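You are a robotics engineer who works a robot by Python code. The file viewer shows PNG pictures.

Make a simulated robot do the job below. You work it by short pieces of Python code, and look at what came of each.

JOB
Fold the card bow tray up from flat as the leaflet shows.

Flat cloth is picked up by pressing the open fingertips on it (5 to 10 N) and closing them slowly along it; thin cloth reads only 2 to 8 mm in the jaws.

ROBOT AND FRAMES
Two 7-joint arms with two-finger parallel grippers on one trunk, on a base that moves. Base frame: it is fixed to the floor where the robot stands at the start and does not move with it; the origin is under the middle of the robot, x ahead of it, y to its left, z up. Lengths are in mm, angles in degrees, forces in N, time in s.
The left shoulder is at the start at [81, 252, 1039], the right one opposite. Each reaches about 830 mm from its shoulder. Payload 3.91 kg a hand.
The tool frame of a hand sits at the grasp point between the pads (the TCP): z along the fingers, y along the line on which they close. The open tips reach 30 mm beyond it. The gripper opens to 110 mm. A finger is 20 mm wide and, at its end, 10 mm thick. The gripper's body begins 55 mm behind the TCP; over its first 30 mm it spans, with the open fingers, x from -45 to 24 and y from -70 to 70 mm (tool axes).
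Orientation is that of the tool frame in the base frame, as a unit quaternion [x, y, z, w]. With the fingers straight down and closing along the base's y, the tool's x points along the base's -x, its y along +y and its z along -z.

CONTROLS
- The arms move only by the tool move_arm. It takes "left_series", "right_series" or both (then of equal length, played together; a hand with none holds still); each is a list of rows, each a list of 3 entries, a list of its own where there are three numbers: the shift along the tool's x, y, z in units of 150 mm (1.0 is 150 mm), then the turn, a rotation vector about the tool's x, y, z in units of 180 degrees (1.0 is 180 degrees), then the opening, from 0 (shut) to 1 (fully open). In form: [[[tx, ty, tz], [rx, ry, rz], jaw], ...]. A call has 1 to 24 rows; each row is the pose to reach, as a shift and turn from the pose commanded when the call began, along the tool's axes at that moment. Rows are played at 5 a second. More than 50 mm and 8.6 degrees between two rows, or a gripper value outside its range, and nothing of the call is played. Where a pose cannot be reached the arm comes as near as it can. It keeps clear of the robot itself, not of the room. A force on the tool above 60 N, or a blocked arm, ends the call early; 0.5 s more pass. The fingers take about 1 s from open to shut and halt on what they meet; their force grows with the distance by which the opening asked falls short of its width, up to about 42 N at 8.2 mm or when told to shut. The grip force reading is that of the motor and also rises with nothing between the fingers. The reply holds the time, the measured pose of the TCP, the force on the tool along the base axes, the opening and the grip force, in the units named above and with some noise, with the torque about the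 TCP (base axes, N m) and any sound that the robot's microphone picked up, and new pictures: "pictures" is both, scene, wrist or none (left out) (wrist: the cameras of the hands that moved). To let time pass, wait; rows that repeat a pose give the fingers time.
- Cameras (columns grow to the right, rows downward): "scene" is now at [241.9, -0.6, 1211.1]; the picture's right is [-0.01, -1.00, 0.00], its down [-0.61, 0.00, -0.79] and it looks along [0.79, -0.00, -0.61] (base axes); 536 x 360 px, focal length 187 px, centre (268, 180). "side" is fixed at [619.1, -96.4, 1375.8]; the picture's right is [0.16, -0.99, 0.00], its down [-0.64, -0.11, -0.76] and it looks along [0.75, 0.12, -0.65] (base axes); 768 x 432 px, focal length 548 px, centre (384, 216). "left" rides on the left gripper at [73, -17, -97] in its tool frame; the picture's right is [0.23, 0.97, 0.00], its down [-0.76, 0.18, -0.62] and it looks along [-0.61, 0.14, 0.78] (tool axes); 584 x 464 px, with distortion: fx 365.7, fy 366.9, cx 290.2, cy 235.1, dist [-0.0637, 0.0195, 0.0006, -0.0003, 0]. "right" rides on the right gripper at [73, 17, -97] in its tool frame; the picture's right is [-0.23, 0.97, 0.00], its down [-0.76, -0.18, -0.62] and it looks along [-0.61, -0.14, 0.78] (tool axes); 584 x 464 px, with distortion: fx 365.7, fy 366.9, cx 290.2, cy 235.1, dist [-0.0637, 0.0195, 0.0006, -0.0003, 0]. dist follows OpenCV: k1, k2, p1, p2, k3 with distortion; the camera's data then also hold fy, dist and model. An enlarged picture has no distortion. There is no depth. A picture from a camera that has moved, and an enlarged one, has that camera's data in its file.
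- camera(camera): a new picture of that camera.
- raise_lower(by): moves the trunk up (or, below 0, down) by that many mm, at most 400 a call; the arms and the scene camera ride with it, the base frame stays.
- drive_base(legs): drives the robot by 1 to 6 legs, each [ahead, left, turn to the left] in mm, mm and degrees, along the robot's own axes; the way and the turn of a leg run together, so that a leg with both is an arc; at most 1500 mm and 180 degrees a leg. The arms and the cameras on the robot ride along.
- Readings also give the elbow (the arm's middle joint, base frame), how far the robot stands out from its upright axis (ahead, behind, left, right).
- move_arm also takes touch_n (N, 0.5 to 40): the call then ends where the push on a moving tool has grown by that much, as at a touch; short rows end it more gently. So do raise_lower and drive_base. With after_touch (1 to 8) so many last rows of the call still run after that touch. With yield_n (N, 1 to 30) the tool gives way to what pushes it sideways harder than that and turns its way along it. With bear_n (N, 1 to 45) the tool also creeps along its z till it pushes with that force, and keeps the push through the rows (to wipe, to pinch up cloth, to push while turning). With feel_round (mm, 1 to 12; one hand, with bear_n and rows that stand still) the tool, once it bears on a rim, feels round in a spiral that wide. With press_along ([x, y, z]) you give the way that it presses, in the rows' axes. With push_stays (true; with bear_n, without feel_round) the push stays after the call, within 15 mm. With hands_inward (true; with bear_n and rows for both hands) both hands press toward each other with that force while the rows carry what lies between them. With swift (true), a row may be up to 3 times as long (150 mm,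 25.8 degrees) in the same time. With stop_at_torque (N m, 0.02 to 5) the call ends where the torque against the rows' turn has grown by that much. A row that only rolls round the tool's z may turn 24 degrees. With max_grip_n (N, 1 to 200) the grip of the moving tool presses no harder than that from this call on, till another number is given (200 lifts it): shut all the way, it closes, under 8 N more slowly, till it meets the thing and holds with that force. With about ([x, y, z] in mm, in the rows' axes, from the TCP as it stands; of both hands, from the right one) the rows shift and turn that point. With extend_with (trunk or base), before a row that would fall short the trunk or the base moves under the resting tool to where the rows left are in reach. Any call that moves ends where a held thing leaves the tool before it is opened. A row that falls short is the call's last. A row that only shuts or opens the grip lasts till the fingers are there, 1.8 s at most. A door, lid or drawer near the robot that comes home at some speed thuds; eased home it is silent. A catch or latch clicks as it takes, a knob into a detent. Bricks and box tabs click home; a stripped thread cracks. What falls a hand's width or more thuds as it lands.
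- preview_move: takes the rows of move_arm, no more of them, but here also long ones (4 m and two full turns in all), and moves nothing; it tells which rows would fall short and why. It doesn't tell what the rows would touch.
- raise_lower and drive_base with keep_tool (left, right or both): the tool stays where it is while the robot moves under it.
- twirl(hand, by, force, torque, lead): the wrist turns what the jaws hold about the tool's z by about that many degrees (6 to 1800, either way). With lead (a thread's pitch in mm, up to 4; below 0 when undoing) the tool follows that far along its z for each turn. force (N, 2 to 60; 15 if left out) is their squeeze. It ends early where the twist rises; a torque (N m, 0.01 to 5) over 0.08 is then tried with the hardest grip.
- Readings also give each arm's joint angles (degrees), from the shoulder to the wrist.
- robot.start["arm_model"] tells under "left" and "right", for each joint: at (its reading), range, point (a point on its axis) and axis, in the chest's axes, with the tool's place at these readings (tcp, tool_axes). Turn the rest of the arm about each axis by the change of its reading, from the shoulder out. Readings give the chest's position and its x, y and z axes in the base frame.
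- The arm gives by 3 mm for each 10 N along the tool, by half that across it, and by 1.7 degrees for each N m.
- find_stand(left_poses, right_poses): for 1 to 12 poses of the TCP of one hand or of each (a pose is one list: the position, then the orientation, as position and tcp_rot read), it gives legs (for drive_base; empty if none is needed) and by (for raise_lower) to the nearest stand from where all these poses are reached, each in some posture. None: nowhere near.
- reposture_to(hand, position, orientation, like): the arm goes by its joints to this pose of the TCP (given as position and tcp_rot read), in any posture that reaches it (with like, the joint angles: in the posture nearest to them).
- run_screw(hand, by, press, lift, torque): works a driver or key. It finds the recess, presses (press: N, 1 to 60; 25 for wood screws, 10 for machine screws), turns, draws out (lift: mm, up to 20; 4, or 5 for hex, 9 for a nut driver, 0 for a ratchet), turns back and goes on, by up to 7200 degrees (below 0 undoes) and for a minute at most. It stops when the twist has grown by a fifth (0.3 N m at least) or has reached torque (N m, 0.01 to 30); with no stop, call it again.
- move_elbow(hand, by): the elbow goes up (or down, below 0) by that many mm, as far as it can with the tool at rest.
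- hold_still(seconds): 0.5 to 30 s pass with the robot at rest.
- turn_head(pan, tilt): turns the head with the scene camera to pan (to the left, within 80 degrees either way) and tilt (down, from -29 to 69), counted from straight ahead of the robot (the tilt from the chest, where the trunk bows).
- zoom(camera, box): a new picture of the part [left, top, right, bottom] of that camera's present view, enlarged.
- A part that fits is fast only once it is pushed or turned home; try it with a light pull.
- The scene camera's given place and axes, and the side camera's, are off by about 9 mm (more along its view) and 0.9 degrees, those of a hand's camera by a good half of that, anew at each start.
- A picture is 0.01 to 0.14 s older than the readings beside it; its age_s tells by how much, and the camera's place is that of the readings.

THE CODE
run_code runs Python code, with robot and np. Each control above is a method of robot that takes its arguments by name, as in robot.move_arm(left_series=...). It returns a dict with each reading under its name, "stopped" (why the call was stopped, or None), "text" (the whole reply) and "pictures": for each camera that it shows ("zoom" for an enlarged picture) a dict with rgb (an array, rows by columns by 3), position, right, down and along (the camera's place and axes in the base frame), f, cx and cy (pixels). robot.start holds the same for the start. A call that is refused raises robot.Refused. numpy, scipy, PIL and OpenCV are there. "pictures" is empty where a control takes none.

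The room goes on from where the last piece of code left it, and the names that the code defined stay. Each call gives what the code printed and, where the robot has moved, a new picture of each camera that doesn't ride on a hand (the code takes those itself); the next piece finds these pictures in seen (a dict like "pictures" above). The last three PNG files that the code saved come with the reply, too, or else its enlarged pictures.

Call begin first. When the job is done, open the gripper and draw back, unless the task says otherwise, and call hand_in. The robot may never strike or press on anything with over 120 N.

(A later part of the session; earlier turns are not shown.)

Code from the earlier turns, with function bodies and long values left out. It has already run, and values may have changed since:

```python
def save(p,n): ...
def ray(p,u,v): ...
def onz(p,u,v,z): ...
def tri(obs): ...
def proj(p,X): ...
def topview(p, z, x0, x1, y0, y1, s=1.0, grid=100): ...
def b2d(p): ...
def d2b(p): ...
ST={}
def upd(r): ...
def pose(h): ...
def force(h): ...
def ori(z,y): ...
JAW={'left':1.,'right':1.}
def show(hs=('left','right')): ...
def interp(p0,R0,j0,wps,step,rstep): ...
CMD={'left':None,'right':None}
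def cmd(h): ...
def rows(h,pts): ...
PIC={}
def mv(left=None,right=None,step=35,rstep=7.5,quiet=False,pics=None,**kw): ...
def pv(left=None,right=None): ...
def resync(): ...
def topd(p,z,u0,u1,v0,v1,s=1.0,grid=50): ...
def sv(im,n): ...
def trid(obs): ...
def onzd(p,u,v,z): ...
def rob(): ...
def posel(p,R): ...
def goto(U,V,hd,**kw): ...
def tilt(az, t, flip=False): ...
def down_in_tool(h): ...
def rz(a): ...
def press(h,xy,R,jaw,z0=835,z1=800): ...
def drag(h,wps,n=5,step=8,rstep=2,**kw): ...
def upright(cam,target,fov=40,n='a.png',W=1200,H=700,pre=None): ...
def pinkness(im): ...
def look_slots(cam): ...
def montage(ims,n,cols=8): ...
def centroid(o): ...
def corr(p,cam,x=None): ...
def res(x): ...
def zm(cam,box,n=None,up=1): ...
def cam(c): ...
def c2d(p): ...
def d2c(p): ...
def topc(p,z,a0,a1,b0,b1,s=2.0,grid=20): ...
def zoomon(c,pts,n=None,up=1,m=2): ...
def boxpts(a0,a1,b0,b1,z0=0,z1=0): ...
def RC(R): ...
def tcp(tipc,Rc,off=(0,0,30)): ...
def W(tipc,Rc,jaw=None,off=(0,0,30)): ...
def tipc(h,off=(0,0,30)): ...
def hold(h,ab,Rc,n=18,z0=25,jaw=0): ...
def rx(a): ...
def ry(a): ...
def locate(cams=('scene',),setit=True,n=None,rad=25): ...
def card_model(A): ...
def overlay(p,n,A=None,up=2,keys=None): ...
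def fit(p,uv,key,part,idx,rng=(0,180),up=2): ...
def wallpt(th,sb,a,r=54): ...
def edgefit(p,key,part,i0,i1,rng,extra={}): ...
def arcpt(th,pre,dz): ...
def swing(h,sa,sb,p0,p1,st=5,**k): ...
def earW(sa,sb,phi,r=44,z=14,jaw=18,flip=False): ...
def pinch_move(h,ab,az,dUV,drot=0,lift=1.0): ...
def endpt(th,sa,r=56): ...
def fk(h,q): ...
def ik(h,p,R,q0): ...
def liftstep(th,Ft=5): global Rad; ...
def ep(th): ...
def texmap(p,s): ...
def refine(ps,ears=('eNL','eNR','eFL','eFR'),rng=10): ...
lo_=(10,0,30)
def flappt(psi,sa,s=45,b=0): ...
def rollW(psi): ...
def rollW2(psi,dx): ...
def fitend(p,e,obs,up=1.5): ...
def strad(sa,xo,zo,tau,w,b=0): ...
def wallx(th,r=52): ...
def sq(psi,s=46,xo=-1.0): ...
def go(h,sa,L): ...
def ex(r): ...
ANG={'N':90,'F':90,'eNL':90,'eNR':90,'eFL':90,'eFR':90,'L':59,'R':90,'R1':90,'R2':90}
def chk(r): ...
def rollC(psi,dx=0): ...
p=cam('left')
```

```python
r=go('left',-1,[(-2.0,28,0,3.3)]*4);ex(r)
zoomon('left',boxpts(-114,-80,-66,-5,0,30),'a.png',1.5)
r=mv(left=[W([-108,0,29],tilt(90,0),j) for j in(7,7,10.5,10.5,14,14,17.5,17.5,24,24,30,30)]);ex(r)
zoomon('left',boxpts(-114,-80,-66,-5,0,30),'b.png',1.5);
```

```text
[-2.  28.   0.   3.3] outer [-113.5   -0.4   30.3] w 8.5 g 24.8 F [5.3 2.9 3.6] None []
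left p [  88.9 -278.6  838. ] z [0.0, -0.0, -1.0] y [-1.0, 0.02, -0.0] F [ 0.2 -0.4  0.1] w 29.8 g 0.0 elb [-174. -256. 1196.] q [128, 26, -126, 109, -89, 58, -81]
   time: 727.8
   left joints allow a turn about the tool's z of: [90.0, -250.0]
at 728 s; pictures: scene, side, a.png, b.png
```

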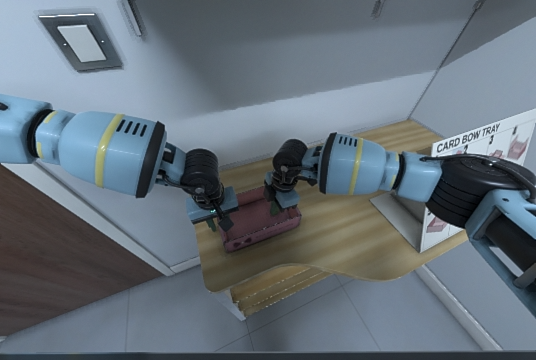

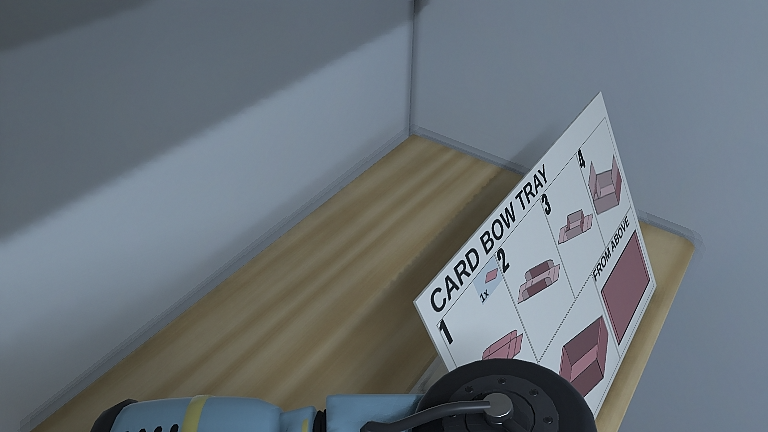

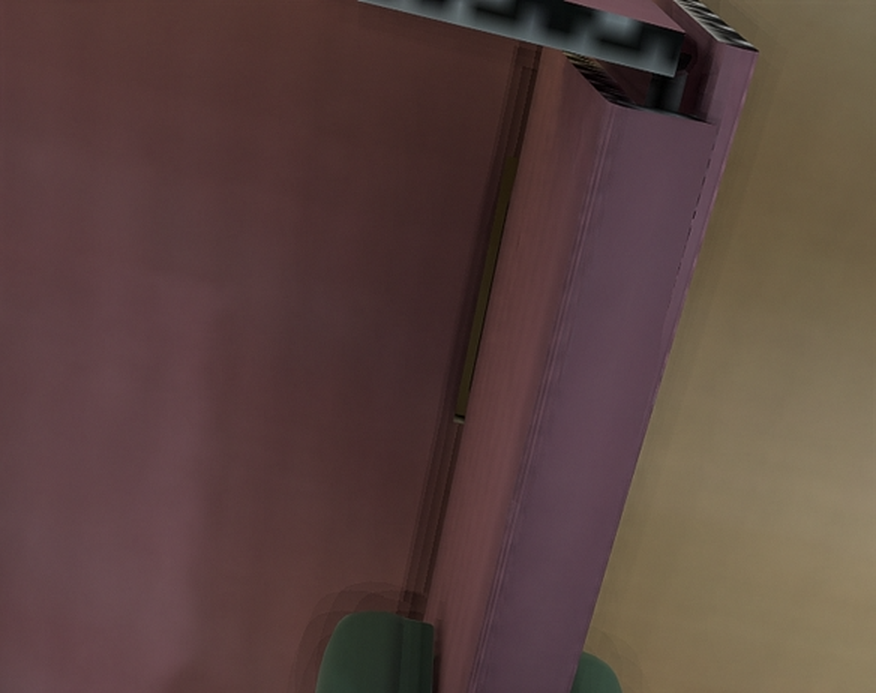

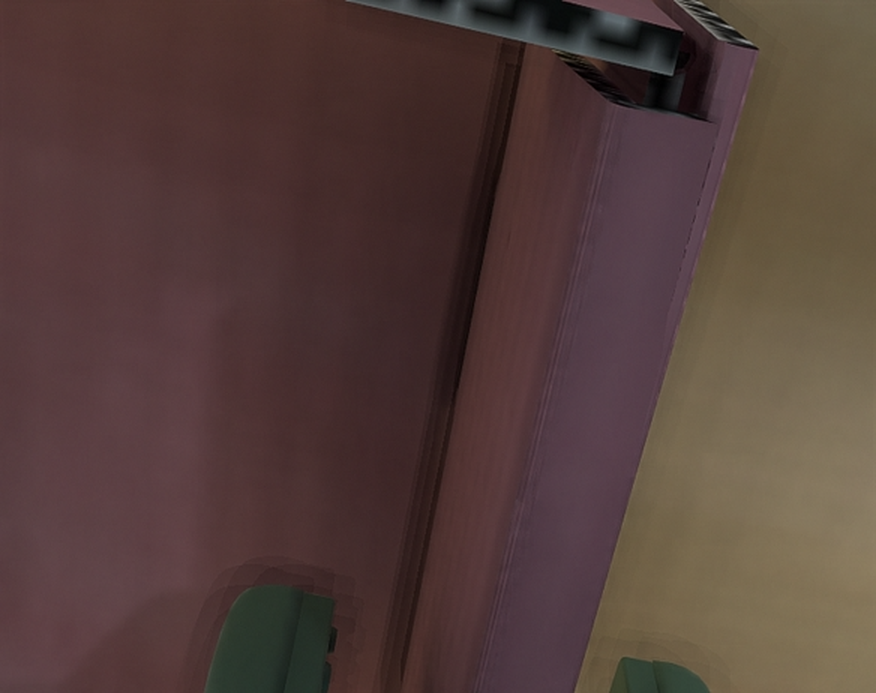

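```python
r=mv(left=[W([-108,0,85],tilt(90,0),30),W([-190,0,110],tilt(70,0),60)],step=12,quiet=True);ex(r)
r=mv(right=[W([52,0,90],tilt(-176,10)),W([-30,0,85],tilt(-179,10),110)],quiet=True);ex(r)
ANG.update(L1=90,L2=90)
zoomon('right',boxpts(-110,-95,-68,68,0,68),'a.png',2)
zoomon('right',boxpts(-106,-95,-55,-15,0,10),'b.png',1.5)
zoomon('right',boxpts(-106,-95,15,55,0,10),'c.png',1.5);
```

```text
at 733 s; pictures: scene, side, a.png, b.png, c.png
```

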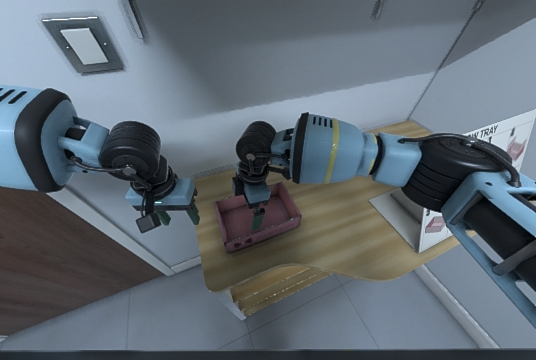

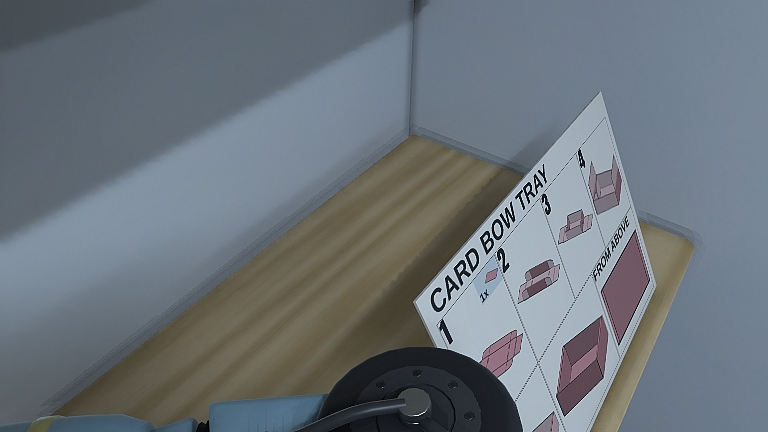

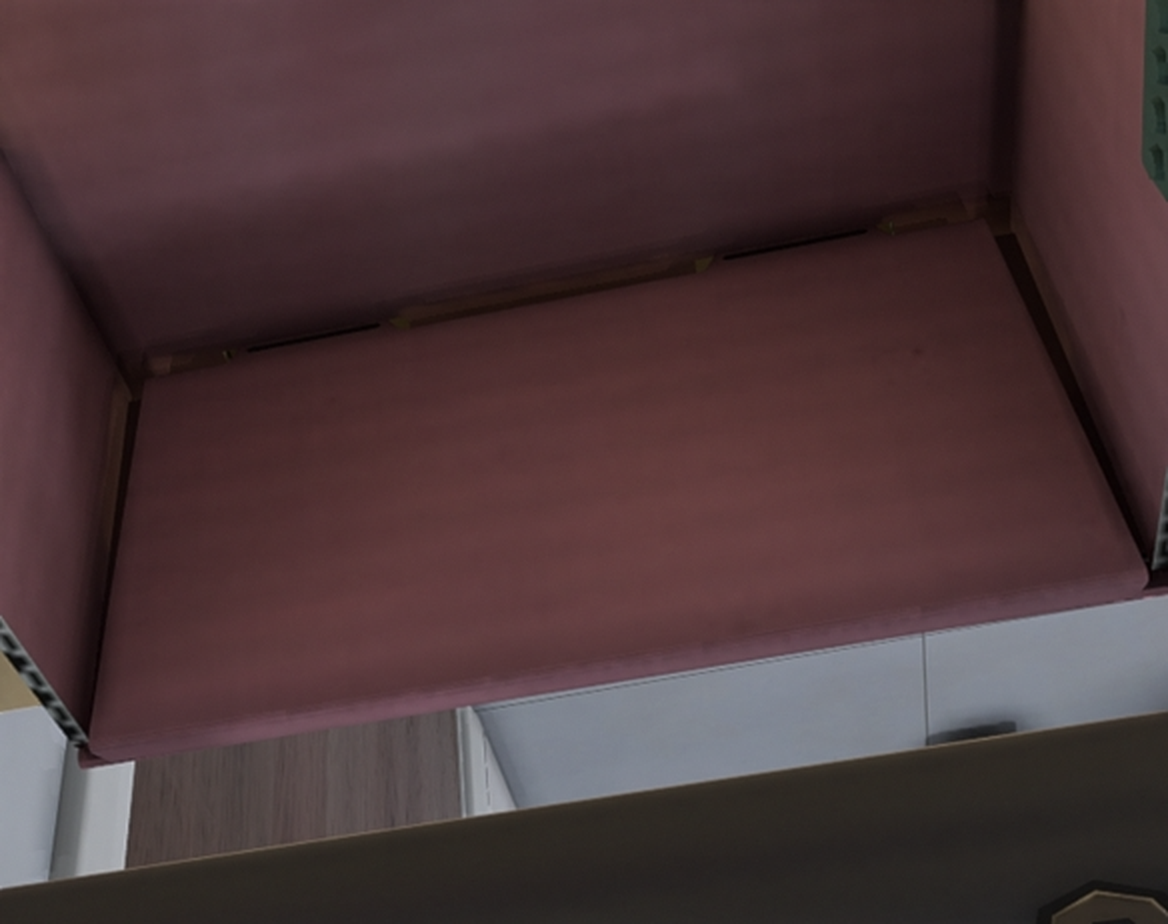

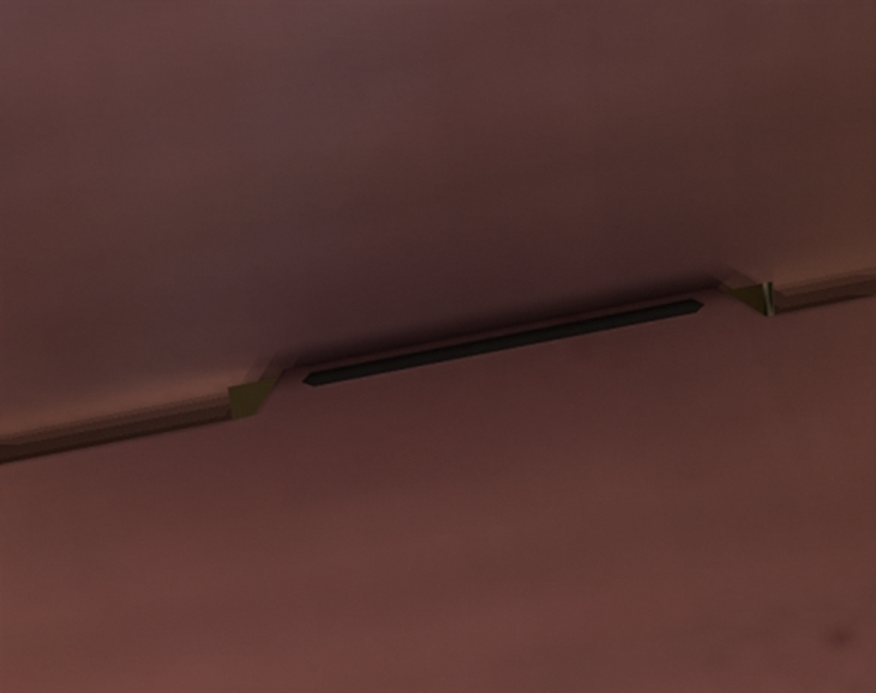

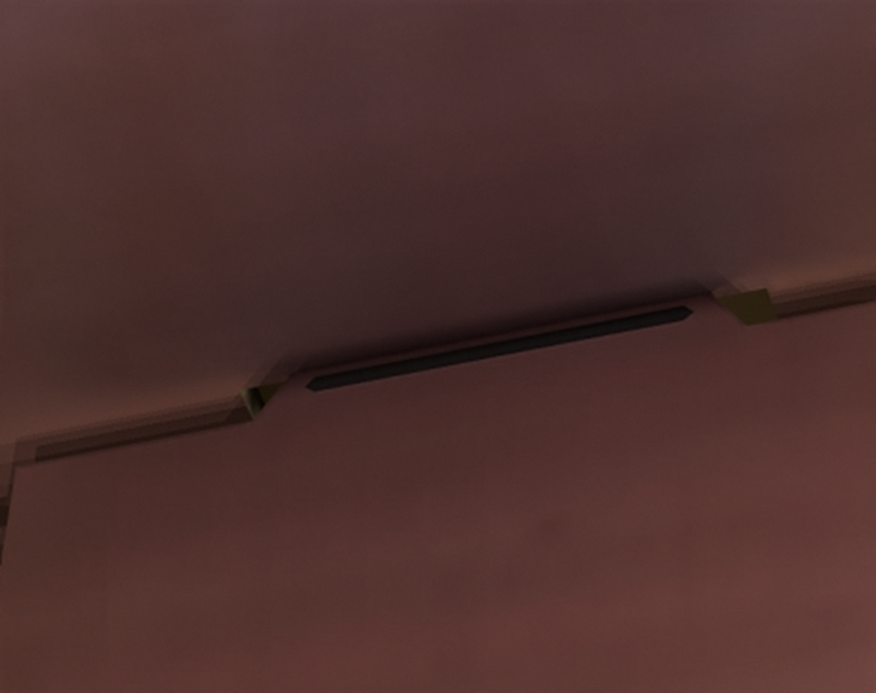

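```python
mv(right=[W([100,0,110],tilt(-179,5),110),W([190,-40,110],tilt(-179,5),110)],quiet=True)
chk(mv(left=[W([-60,0,95],tilt(30,10),110),W([30,0,85],tilt(15,12),110)]))
zoomon('left',boxpts(95,110,-68,68,0,68),'a.png',2)
zoomon('left',boxpts(95,106,-55,-15,0,10),'b.png',1.5)
zoomon('left',boxpts(95,106,15,55,0,10),'c.png',1.5);
```

```text
left p [ 221.  -283.   894.5] z [0.2, 0.05, -0.98] y [-0.24, 0.97, -0.0] F [-0.3  0.1 -0.5] w 109.9 g 0.0 elb [-103. -266. 1197.] q [126, 14, -115, 98, -88, 56, -152]
   time: 737.5
   left joints allow a turn about the tool's z of: [20.0, -340.0]
at 738 s; pictures: scene, side, a.png, b.png, c.png
```

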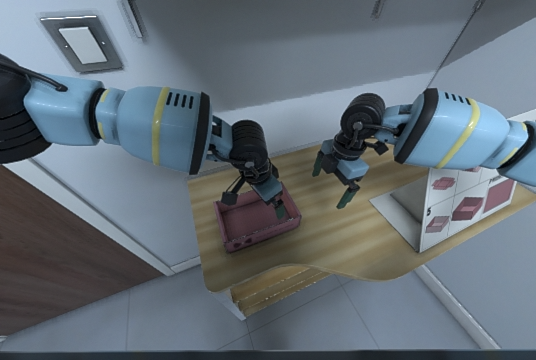

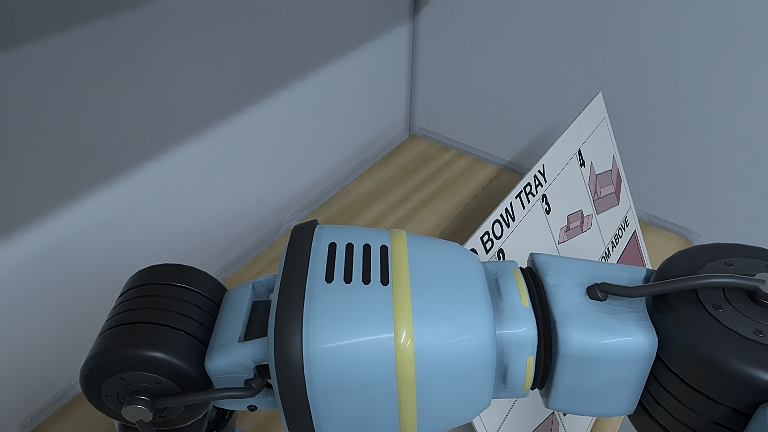

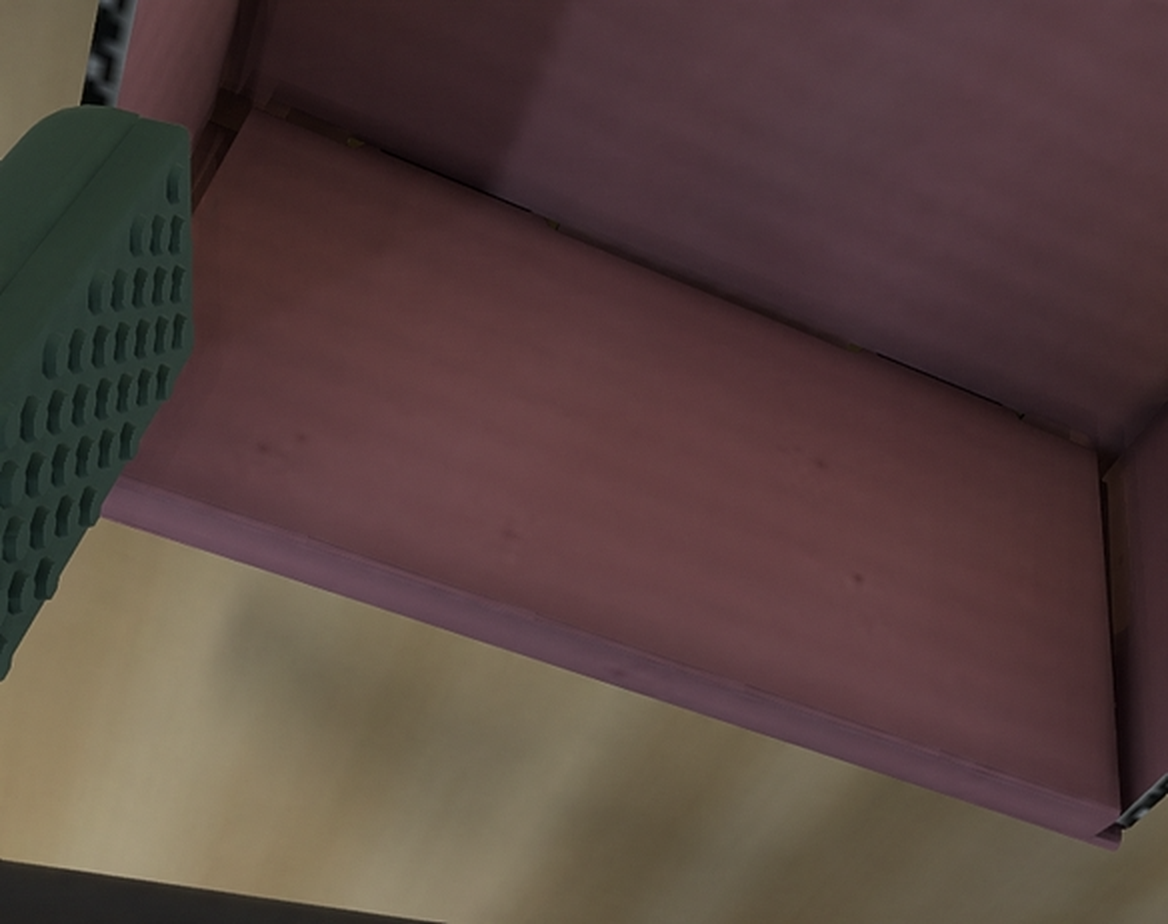

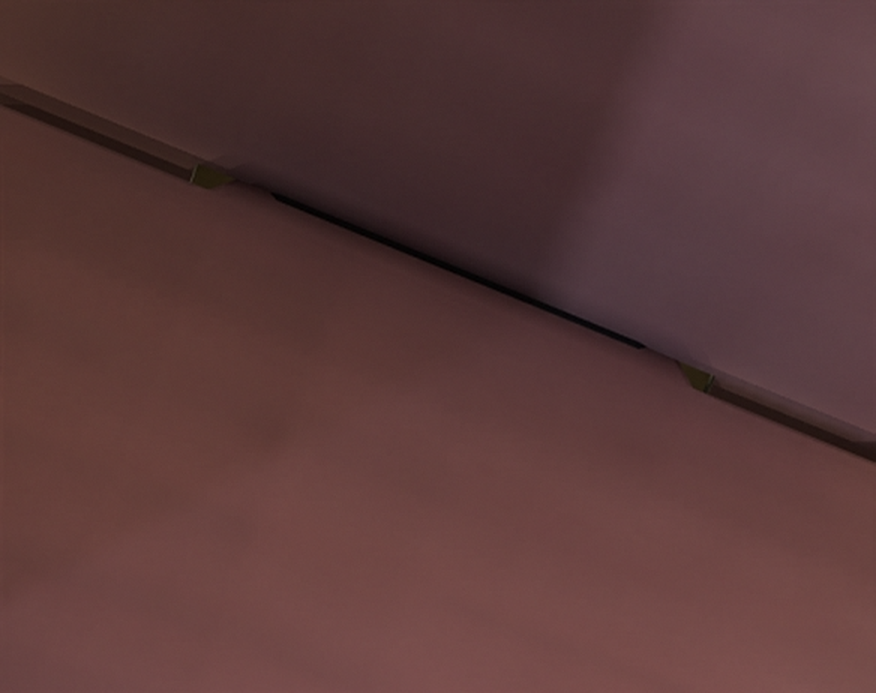

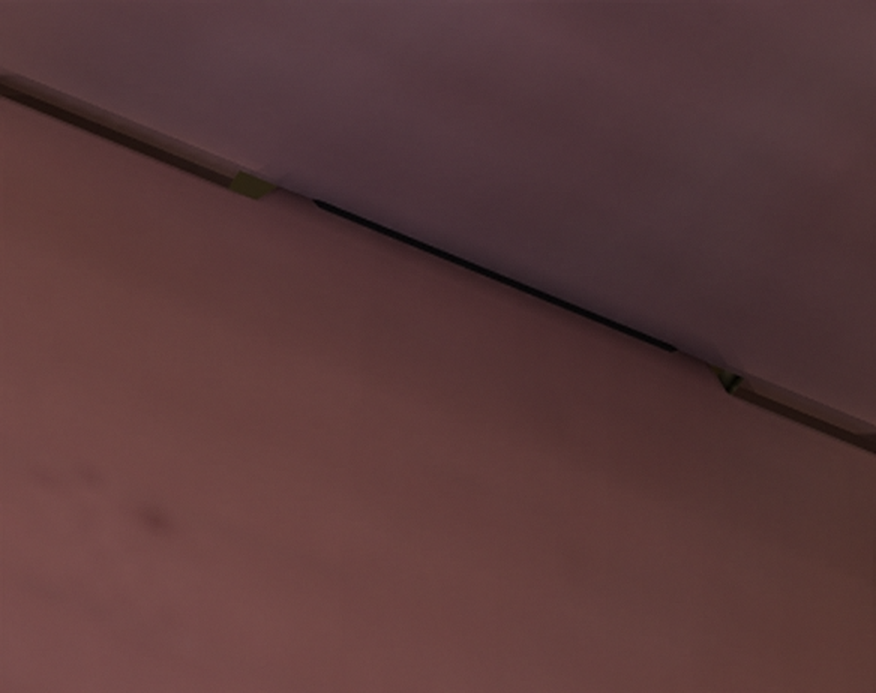

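```python
RP=tilt(25,0)
chk(mv(left=[W([-100,0,95],tilt(25,5),0),W([-100,0,80],RP,0)]))
chk(mv(right=[W([45,0,85],tilt(-179,14),110)]))
r=mv(left=[W([-100,0,62],RP,0)],step=2,touch_n=3);ex(r);print(tipc('left'))
resync();p0,R0=pose('left')
for dz in(1.5,3,4.5):
    r=mv(left=[(p0-[0,0,dz],R0)]*4,step=1,quiet=True);ex(r);print(dz,tipc('left'),force('left'))
    if force('left')[2]>14: break
zoomon('right',boxpts(-106,-95,-55,-15,0,10),'b.png',1.5);zoomon('scene',boxpts(-200,130,-80,80,0,130),'a.png',2);
```

```text
left p [  97.2 -280.6  891. ] z [0.0, -0.0, -1.0] y [-0.41, 0.91, -0.0] F [-0.2  0.4  0.3] w 0.0 g 32.0 elb [-179. -261. 1216.] q [131, 27, -121, 111, -84, 63, -146]
   time: 739.0
   left joints allow a turn about the tool's z of: [20.0, -330.0]
right p [ 249.5 -280.3  895.2] z [-0.25, -0.01, -0.97] y [0.0, -1.0, 0.01] F [-0.4 -0.6 -0.1] w 109.8 g 0.0 elb [ 499. -516. 1096.] q [106, 20, -89, 88, -89, 78, 135]
   time: 740.5
   right joints allow a turn about the tool's z of: [40.0, -300.0]
STOPPED: stopped in row 8 (left hand): the force on the tool changed by as much as was asked; the commanded pose now lies on the row's line, as far along as the tool got
left p [  96.2 -279.9  878.7] z [0.0, -0.0, -1.0] y [-0.41, 0.91, -0.0] F [-0.9 -1.   1.4] w 0.0 g 32.1 elb [-176. -260. 1207.] q [130, 27, -122, 110, -86, 62, -146]
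   time: 742.5
   left joints allow a turn about the tool's z of: [20.0, -320.0]
   stopped in row 8 (left hand): the force on the tool changed by as much as was asked; the commanded pose now lies on the row's line, as far along as the tool got
["stopped in row 8 (left hand): the force on the tool changed by as much as was asked; the commanded pose now lies on the row's line, as far along as the tool got"]
[-100.6   -1.5   68.7]
1.5 [-100.6   -1.5   68.6] [-0.3 -0.7  3.2]
3 [-100.6   -1.4   68.4] [-0.9 -0.4  6.8]
4.5 [-100.7   -1.5   68.4] [-0.7 -0.6  8.7]
at 746 s; pictures: scene, side, b.png, a.png
```

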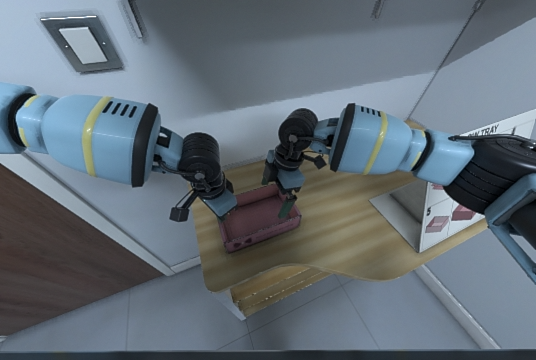

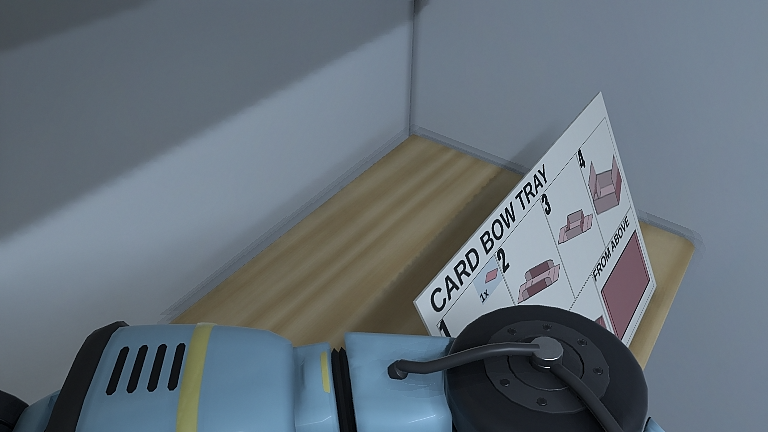

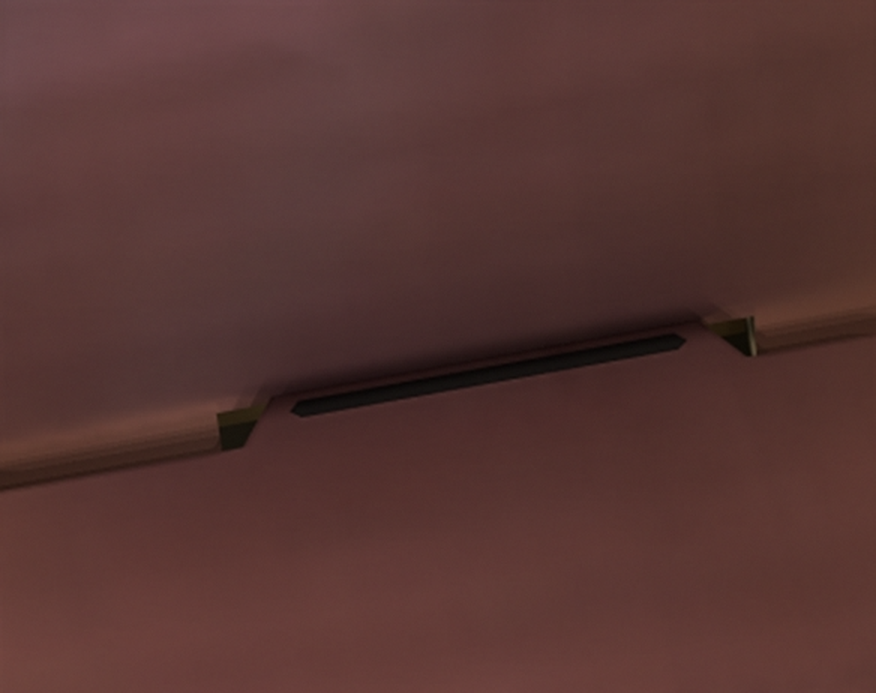

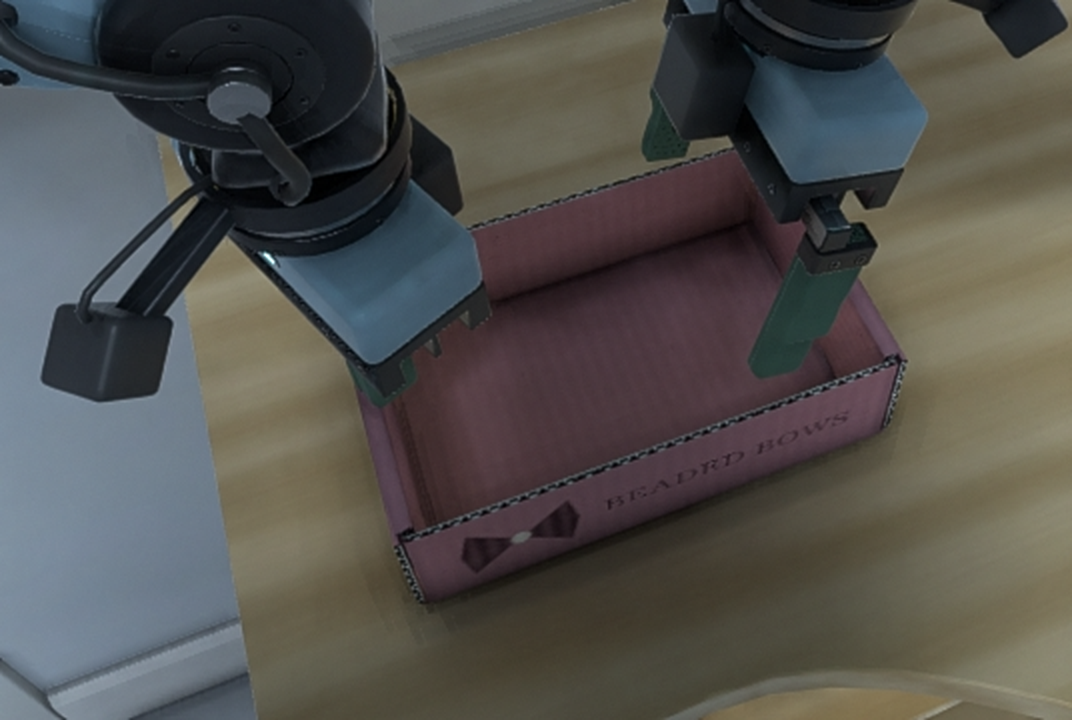

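```python
for dz in(6,7.5,9,10.5):
    r=mv(left=[(p0-[0,0,dz],R0)]*4,step=1,quiet=True);ex(r);print(dz,tipc('left'),force('left'))
    if force('left')[2]>20 or 'heard' in r['text']: break
zoomon('right',boxpts(-106,-95,-55,-15,0,10),'b.png',1.5);zoomon('right',boxpts(-106,-95,15,55,0,10),'c.png',1.5);
```

```text
6 [-100.7   -1.5   68.3] [-1.6 -0.2 11.3]
7.5 [-100.6   -1.5   68.2] [-1.4 -0.7 16.7]
9 [-100.4   -1.4   68.2] [-2.6 -0.2 18.3]
10.5 [-98.8  -1.7  67.5] [-5.9 -1.7 40.5]
at 752 s; pictures: scene, side, b.png, c.png
```

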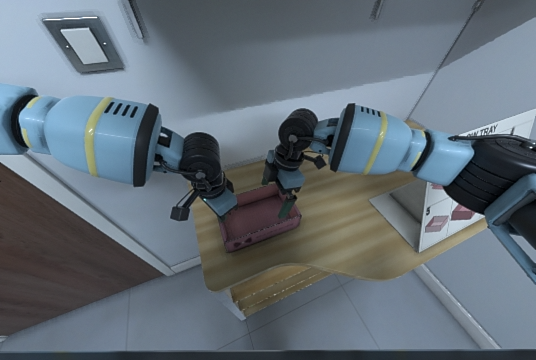

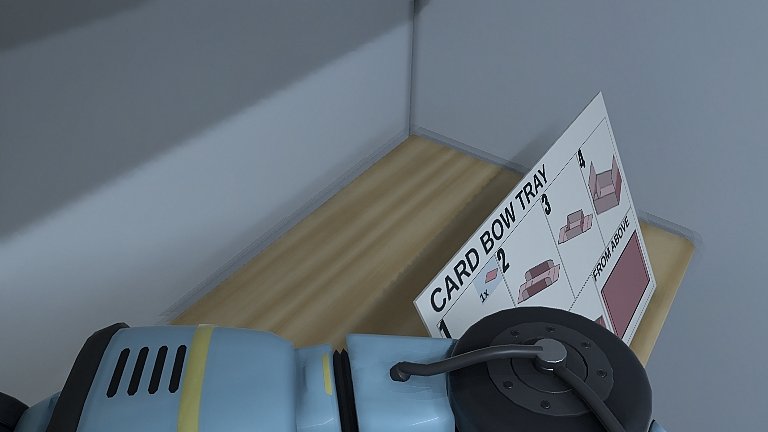

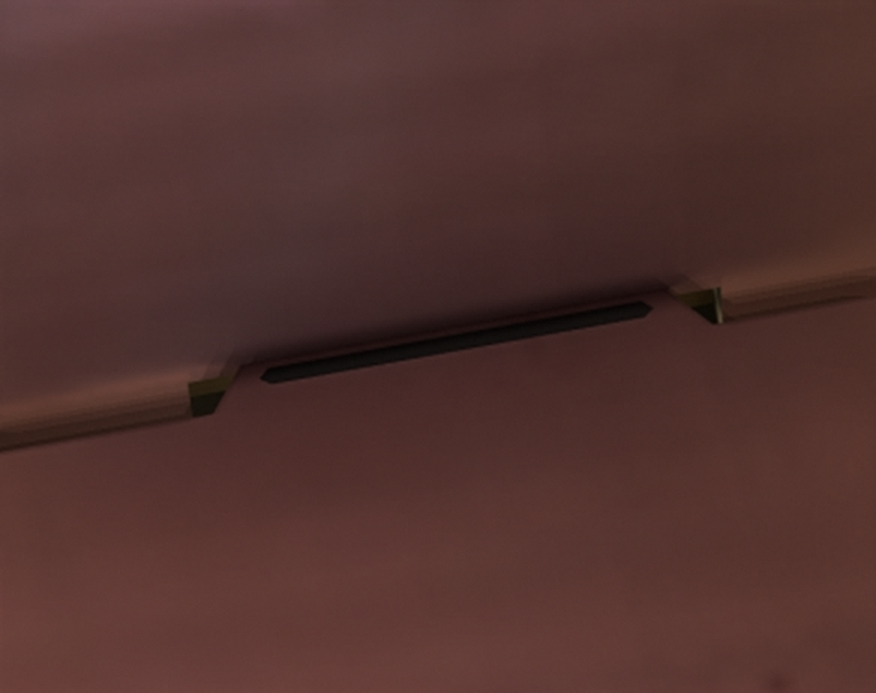

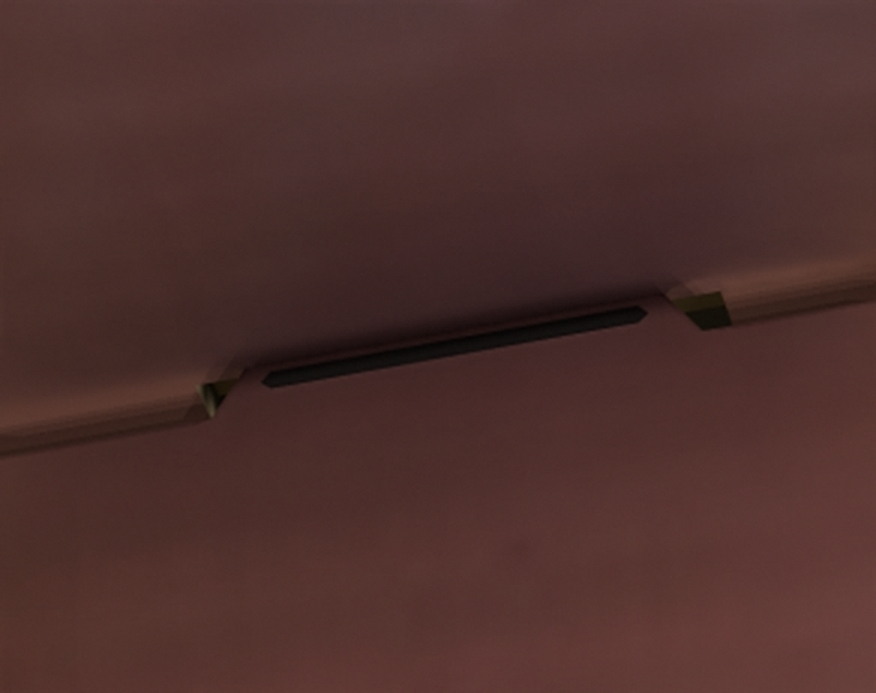

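```python
resync();p,R=pose('left')
r=mv(left=[(p+[0,0,30],R)],step=6);ex(r);resync()
r=mv(left=[W([-106,0,90],RP,0),W([-106,0,90],tilt(90,0),30)]);resync()
p=cam('right');refine([p],ears=(),rng=4) if 0 else None
zoomon('right',boxpts(-110,-95,-68,68,0,68),'a.png',2)
mv(left=[W([-106,0,72],tilt(90,0),30)],quiet=True)
p=cam('left');overlay(p,'b.png',up=1.5)
```

```text
left p [  96.1 -279.8  888.6] z [0.0, -0.01, -1.0] y [-0.4, 0.91, -0.01] F [ 0.1 -0.4 -1.3] w 0.0 g 32.1 elb [-183. -261. 1214.] q [130, 28, -120, 110, -85, 64, -147]
   time: 754.2
   left joints allow a turn about the tool's z of: [20.0, -330.0]
left p [  91.5 -278.4  899.8] z [-0.0, 0.0, -1.0] y [-1.0, 0.02, 0.0] F [ 0.6 -0.  -0.6] w 30.4 g 0.0 elb [-184. -264. 1229.] q [133, 28, -122, 111, -83, 63, -82]
   time: 756.7
   left joints allow a turn about the tool's z of: [90.0, -260.0]
at 757 s; pictures: scene, side, a.png, b.png
```

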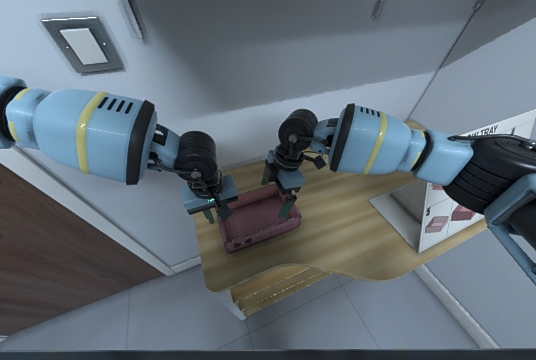

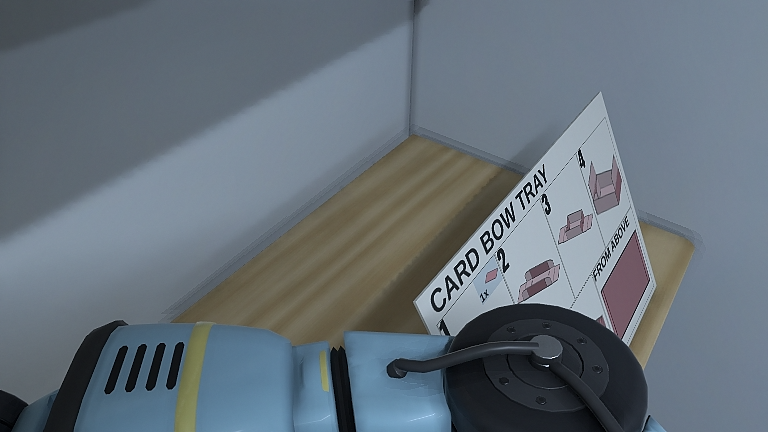

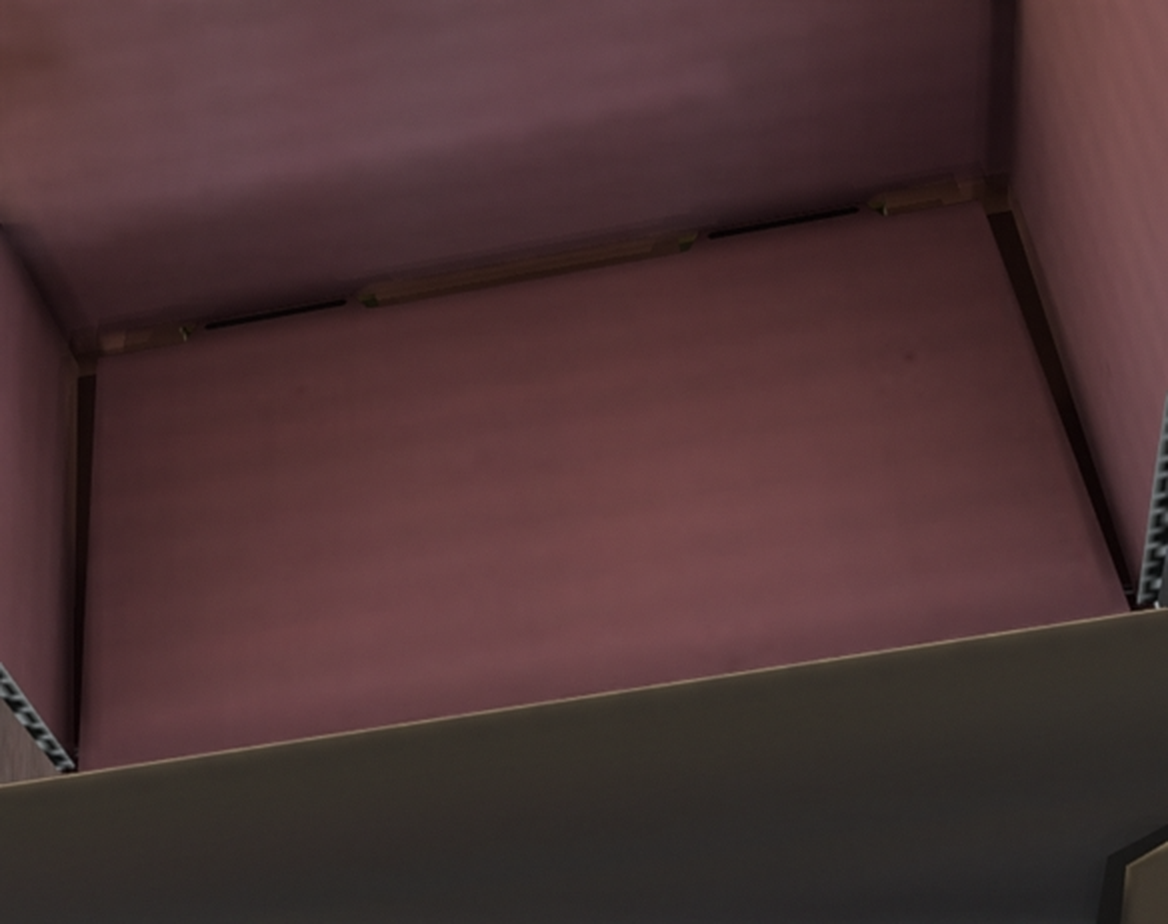

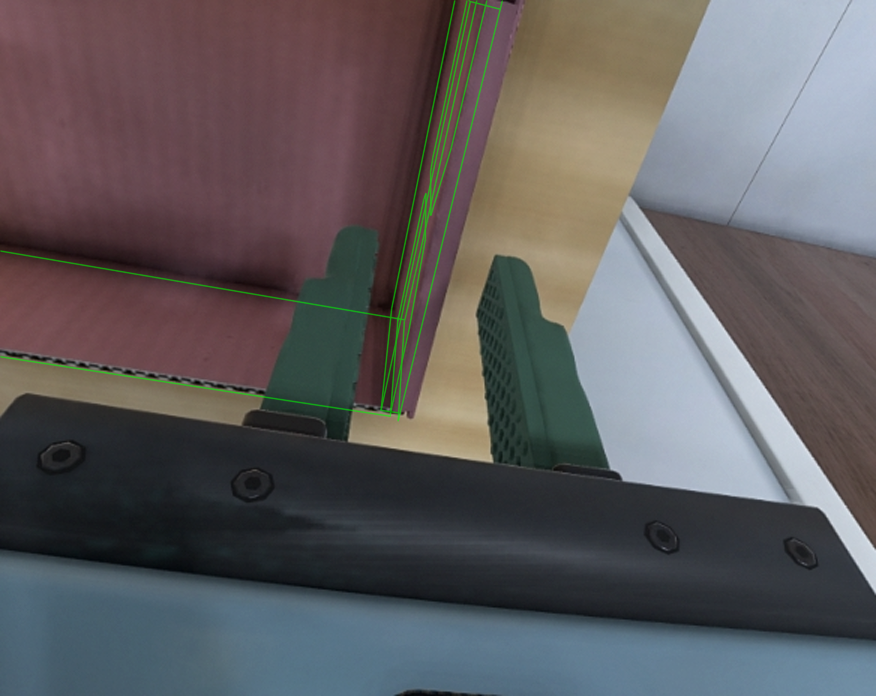

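```python
RS=tilt(90,0)
chk(mv(left=[W([-108.3,0,22],RS,30)],step=6,touch_n=4,quiet=True))
r=mv(left=[W([-108.3,0,22],RS,j) for j in(22,18,14,14,10.5,10.5,7,7,3.8,3.8,3.8,3.8)]);ex(r)
zoomon('right',boxpts(-106,-95,-55,-15,0,10),'a.png',1.5)
for z_,t_ in((20,-1.5),(18,-3),(16.5,-4.5)):
    r=mv(left=[W([-108.3,0,z_],ry(-t_)*RS,3.8)]*4,step=1,quiet=True);ex(r);print(z_,t_,tipc('left'),force('left'),ST['left_width'],ST['left_gripper_force'],ST['left_wrist_torque'])
    if 'heard' in r['text'] or force('left')[2]>16: break
zoomon('right',boxpts(-106,-95,-55,-15,0,10),'b.png',1.5);
```

```text
left p [  87.8 -278.9  831.6] z [-0.0, 0.0, -1.0] y [-1.0, 0.01, 0.0] F [ 0.5  0.  -0.5] w 8.4 g 29.2 elb [-166. -259. 1190.] q [126, 26, -127, 108, -90, 57, -80]
   time: 762.7
   left joints allow a turn about the tool's z of: [90.0, -250.0]
20 -1.5 [-109.    -0.5   21.6] [-0.8 -0.7  3.8] 8.5 29.1 [-0.24, -0.27, 0.04]
18 -3 [-107.9   -0.9   22.4] [-1.7  1.7  9.2] 8.6 29.5 [-0.48, -0.64, -0.01]
16.5 -4.5 [-108.    -0.9   22.3] [-3.2  0.8 11.4] 9.1 28.0 [-0.38, -0.99, 0.09]
at 766 s; pictures: scene, side, a.png, b.png
```

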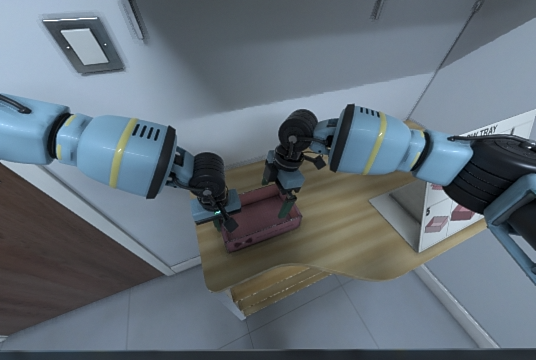

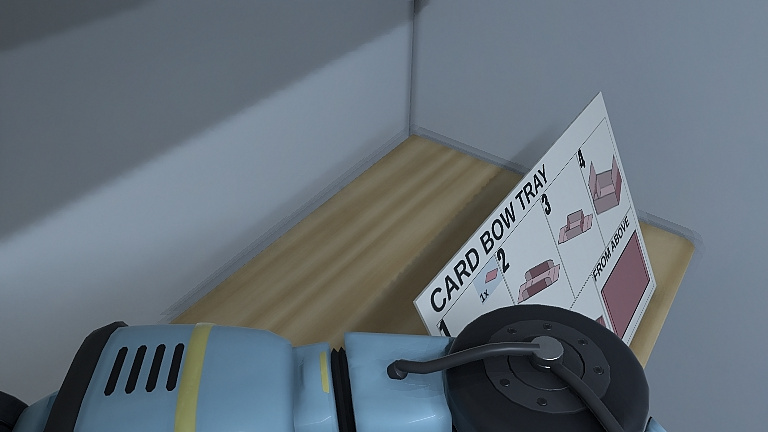

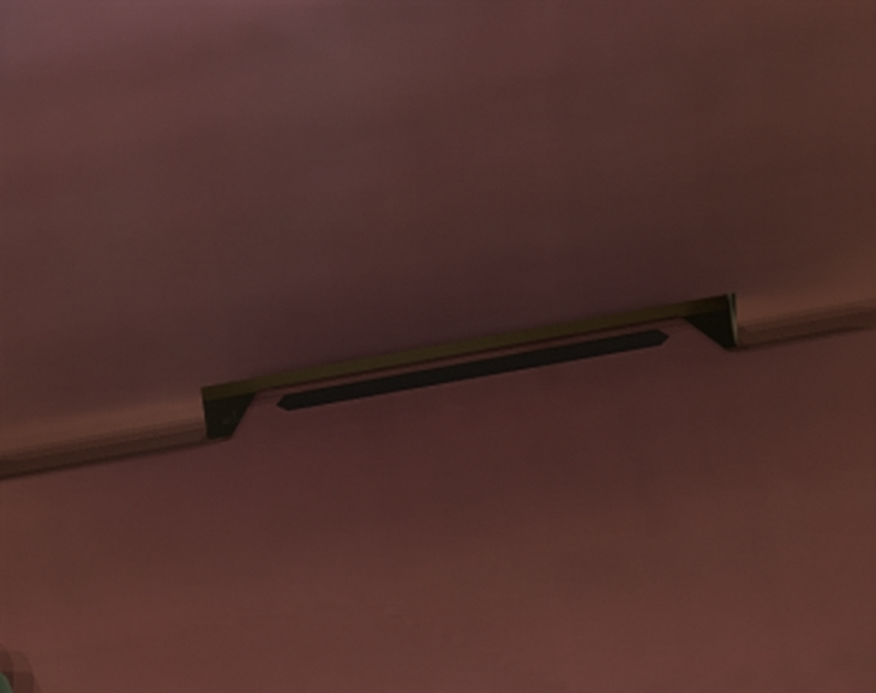

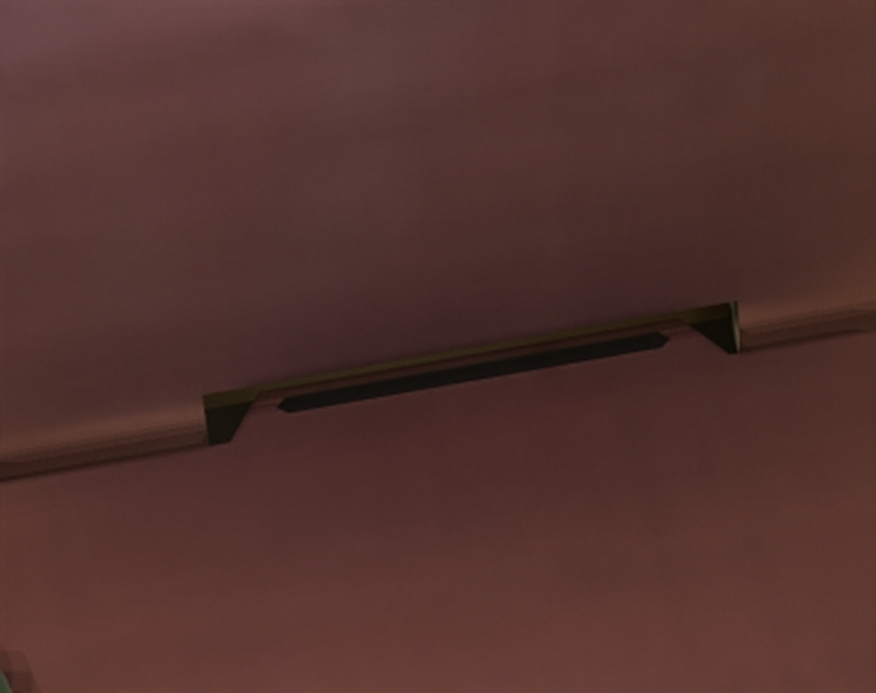

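```python
import inspect
def mv(left=None,right=None,step=35,rstep=7.5,quiet=False,pics=None,**kw):
    P={}
    for h,w in(('left',left),('right',right)):
        if w is not None: P[h]=interp(*cmd(h),JAW[h],w,step,rstep)
    n=max(len(v) for v in P.values())
    for h in P: P[h]+= [P[h][-1]]*(n-len(P[h]))
    for i in range(0,n,24):
        a={h+'_series':rows(h,P[h][i:i+24]) for h in P}
        if pics and i+24>=n: a['pictures']=pics
        r=upd(robot.move_arm(**a,**kw));short='out of reach' in r['text']
        for h in P:
            p,R,j=P[h][i:i+24][-1]; JAW[h]=j
            ok=(not r['stopped']) and not short and not any(k in kw for k in('bear_n','yield_n'))
            CMD[h]=(p,R) if ok else None
        if r['stopped'] or short: break
    PIC.update(r['pictures'])
    if not quiet: show(list(P))
    return r
print(CMD['left'] is not None, d2c(cmd('left')[0]))
r=mv(left=[W([-108.3,0,19],RS,3.8)]*2+[W([-108.3,0,19],RS,6.9)]*4,step=1.5,rstep=1.5);ex(r)
for z_ in(17,15,13,11,9,7):
    r=mv(left=[W([-108.3,0,z_],RS,6.9)]*3,step=1,quiet=True);ex(r);print(z_,tipc('left'),force('left'),ST['left_width'],ST['left_gripper_force'])
    if 'heard' in r['text'] or force('left')[2]>28 or tipc('left')[2]<17: break
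zoomon('right',boxpts(-106,-95,-55,-15,0,10),'b.png',1.5);
```

```text
True [-105.9    0.    46.4]
left p [  89.1 -279.4  832.3] z [0.0, 0.0, -1.0] y [-1.0, 0.01, -0.0] F [1.8 0.7 6.1] w 8.8 g 9.5 elb [-169. -259. 1194.] q [126, 25, -127, 108, -90, 56, -80]
   time: 768.1
   left joints allow a turn about the tool's z of: [90.0, -250.0]
17 [-107.7   -0.9   22.2] [ 0.4 -0.9  8.6] 8.9 10.1
15 [-107.8   -0.6   20.9] [-0.4 -0.7 12.1] 9.1 10.6
['heard: click, click']
13 [-108.5    1.3   20.5] [-0.6  0.5 15.5] 9.5 10.9
at 771 s; pictures: scene, side, b.png
```

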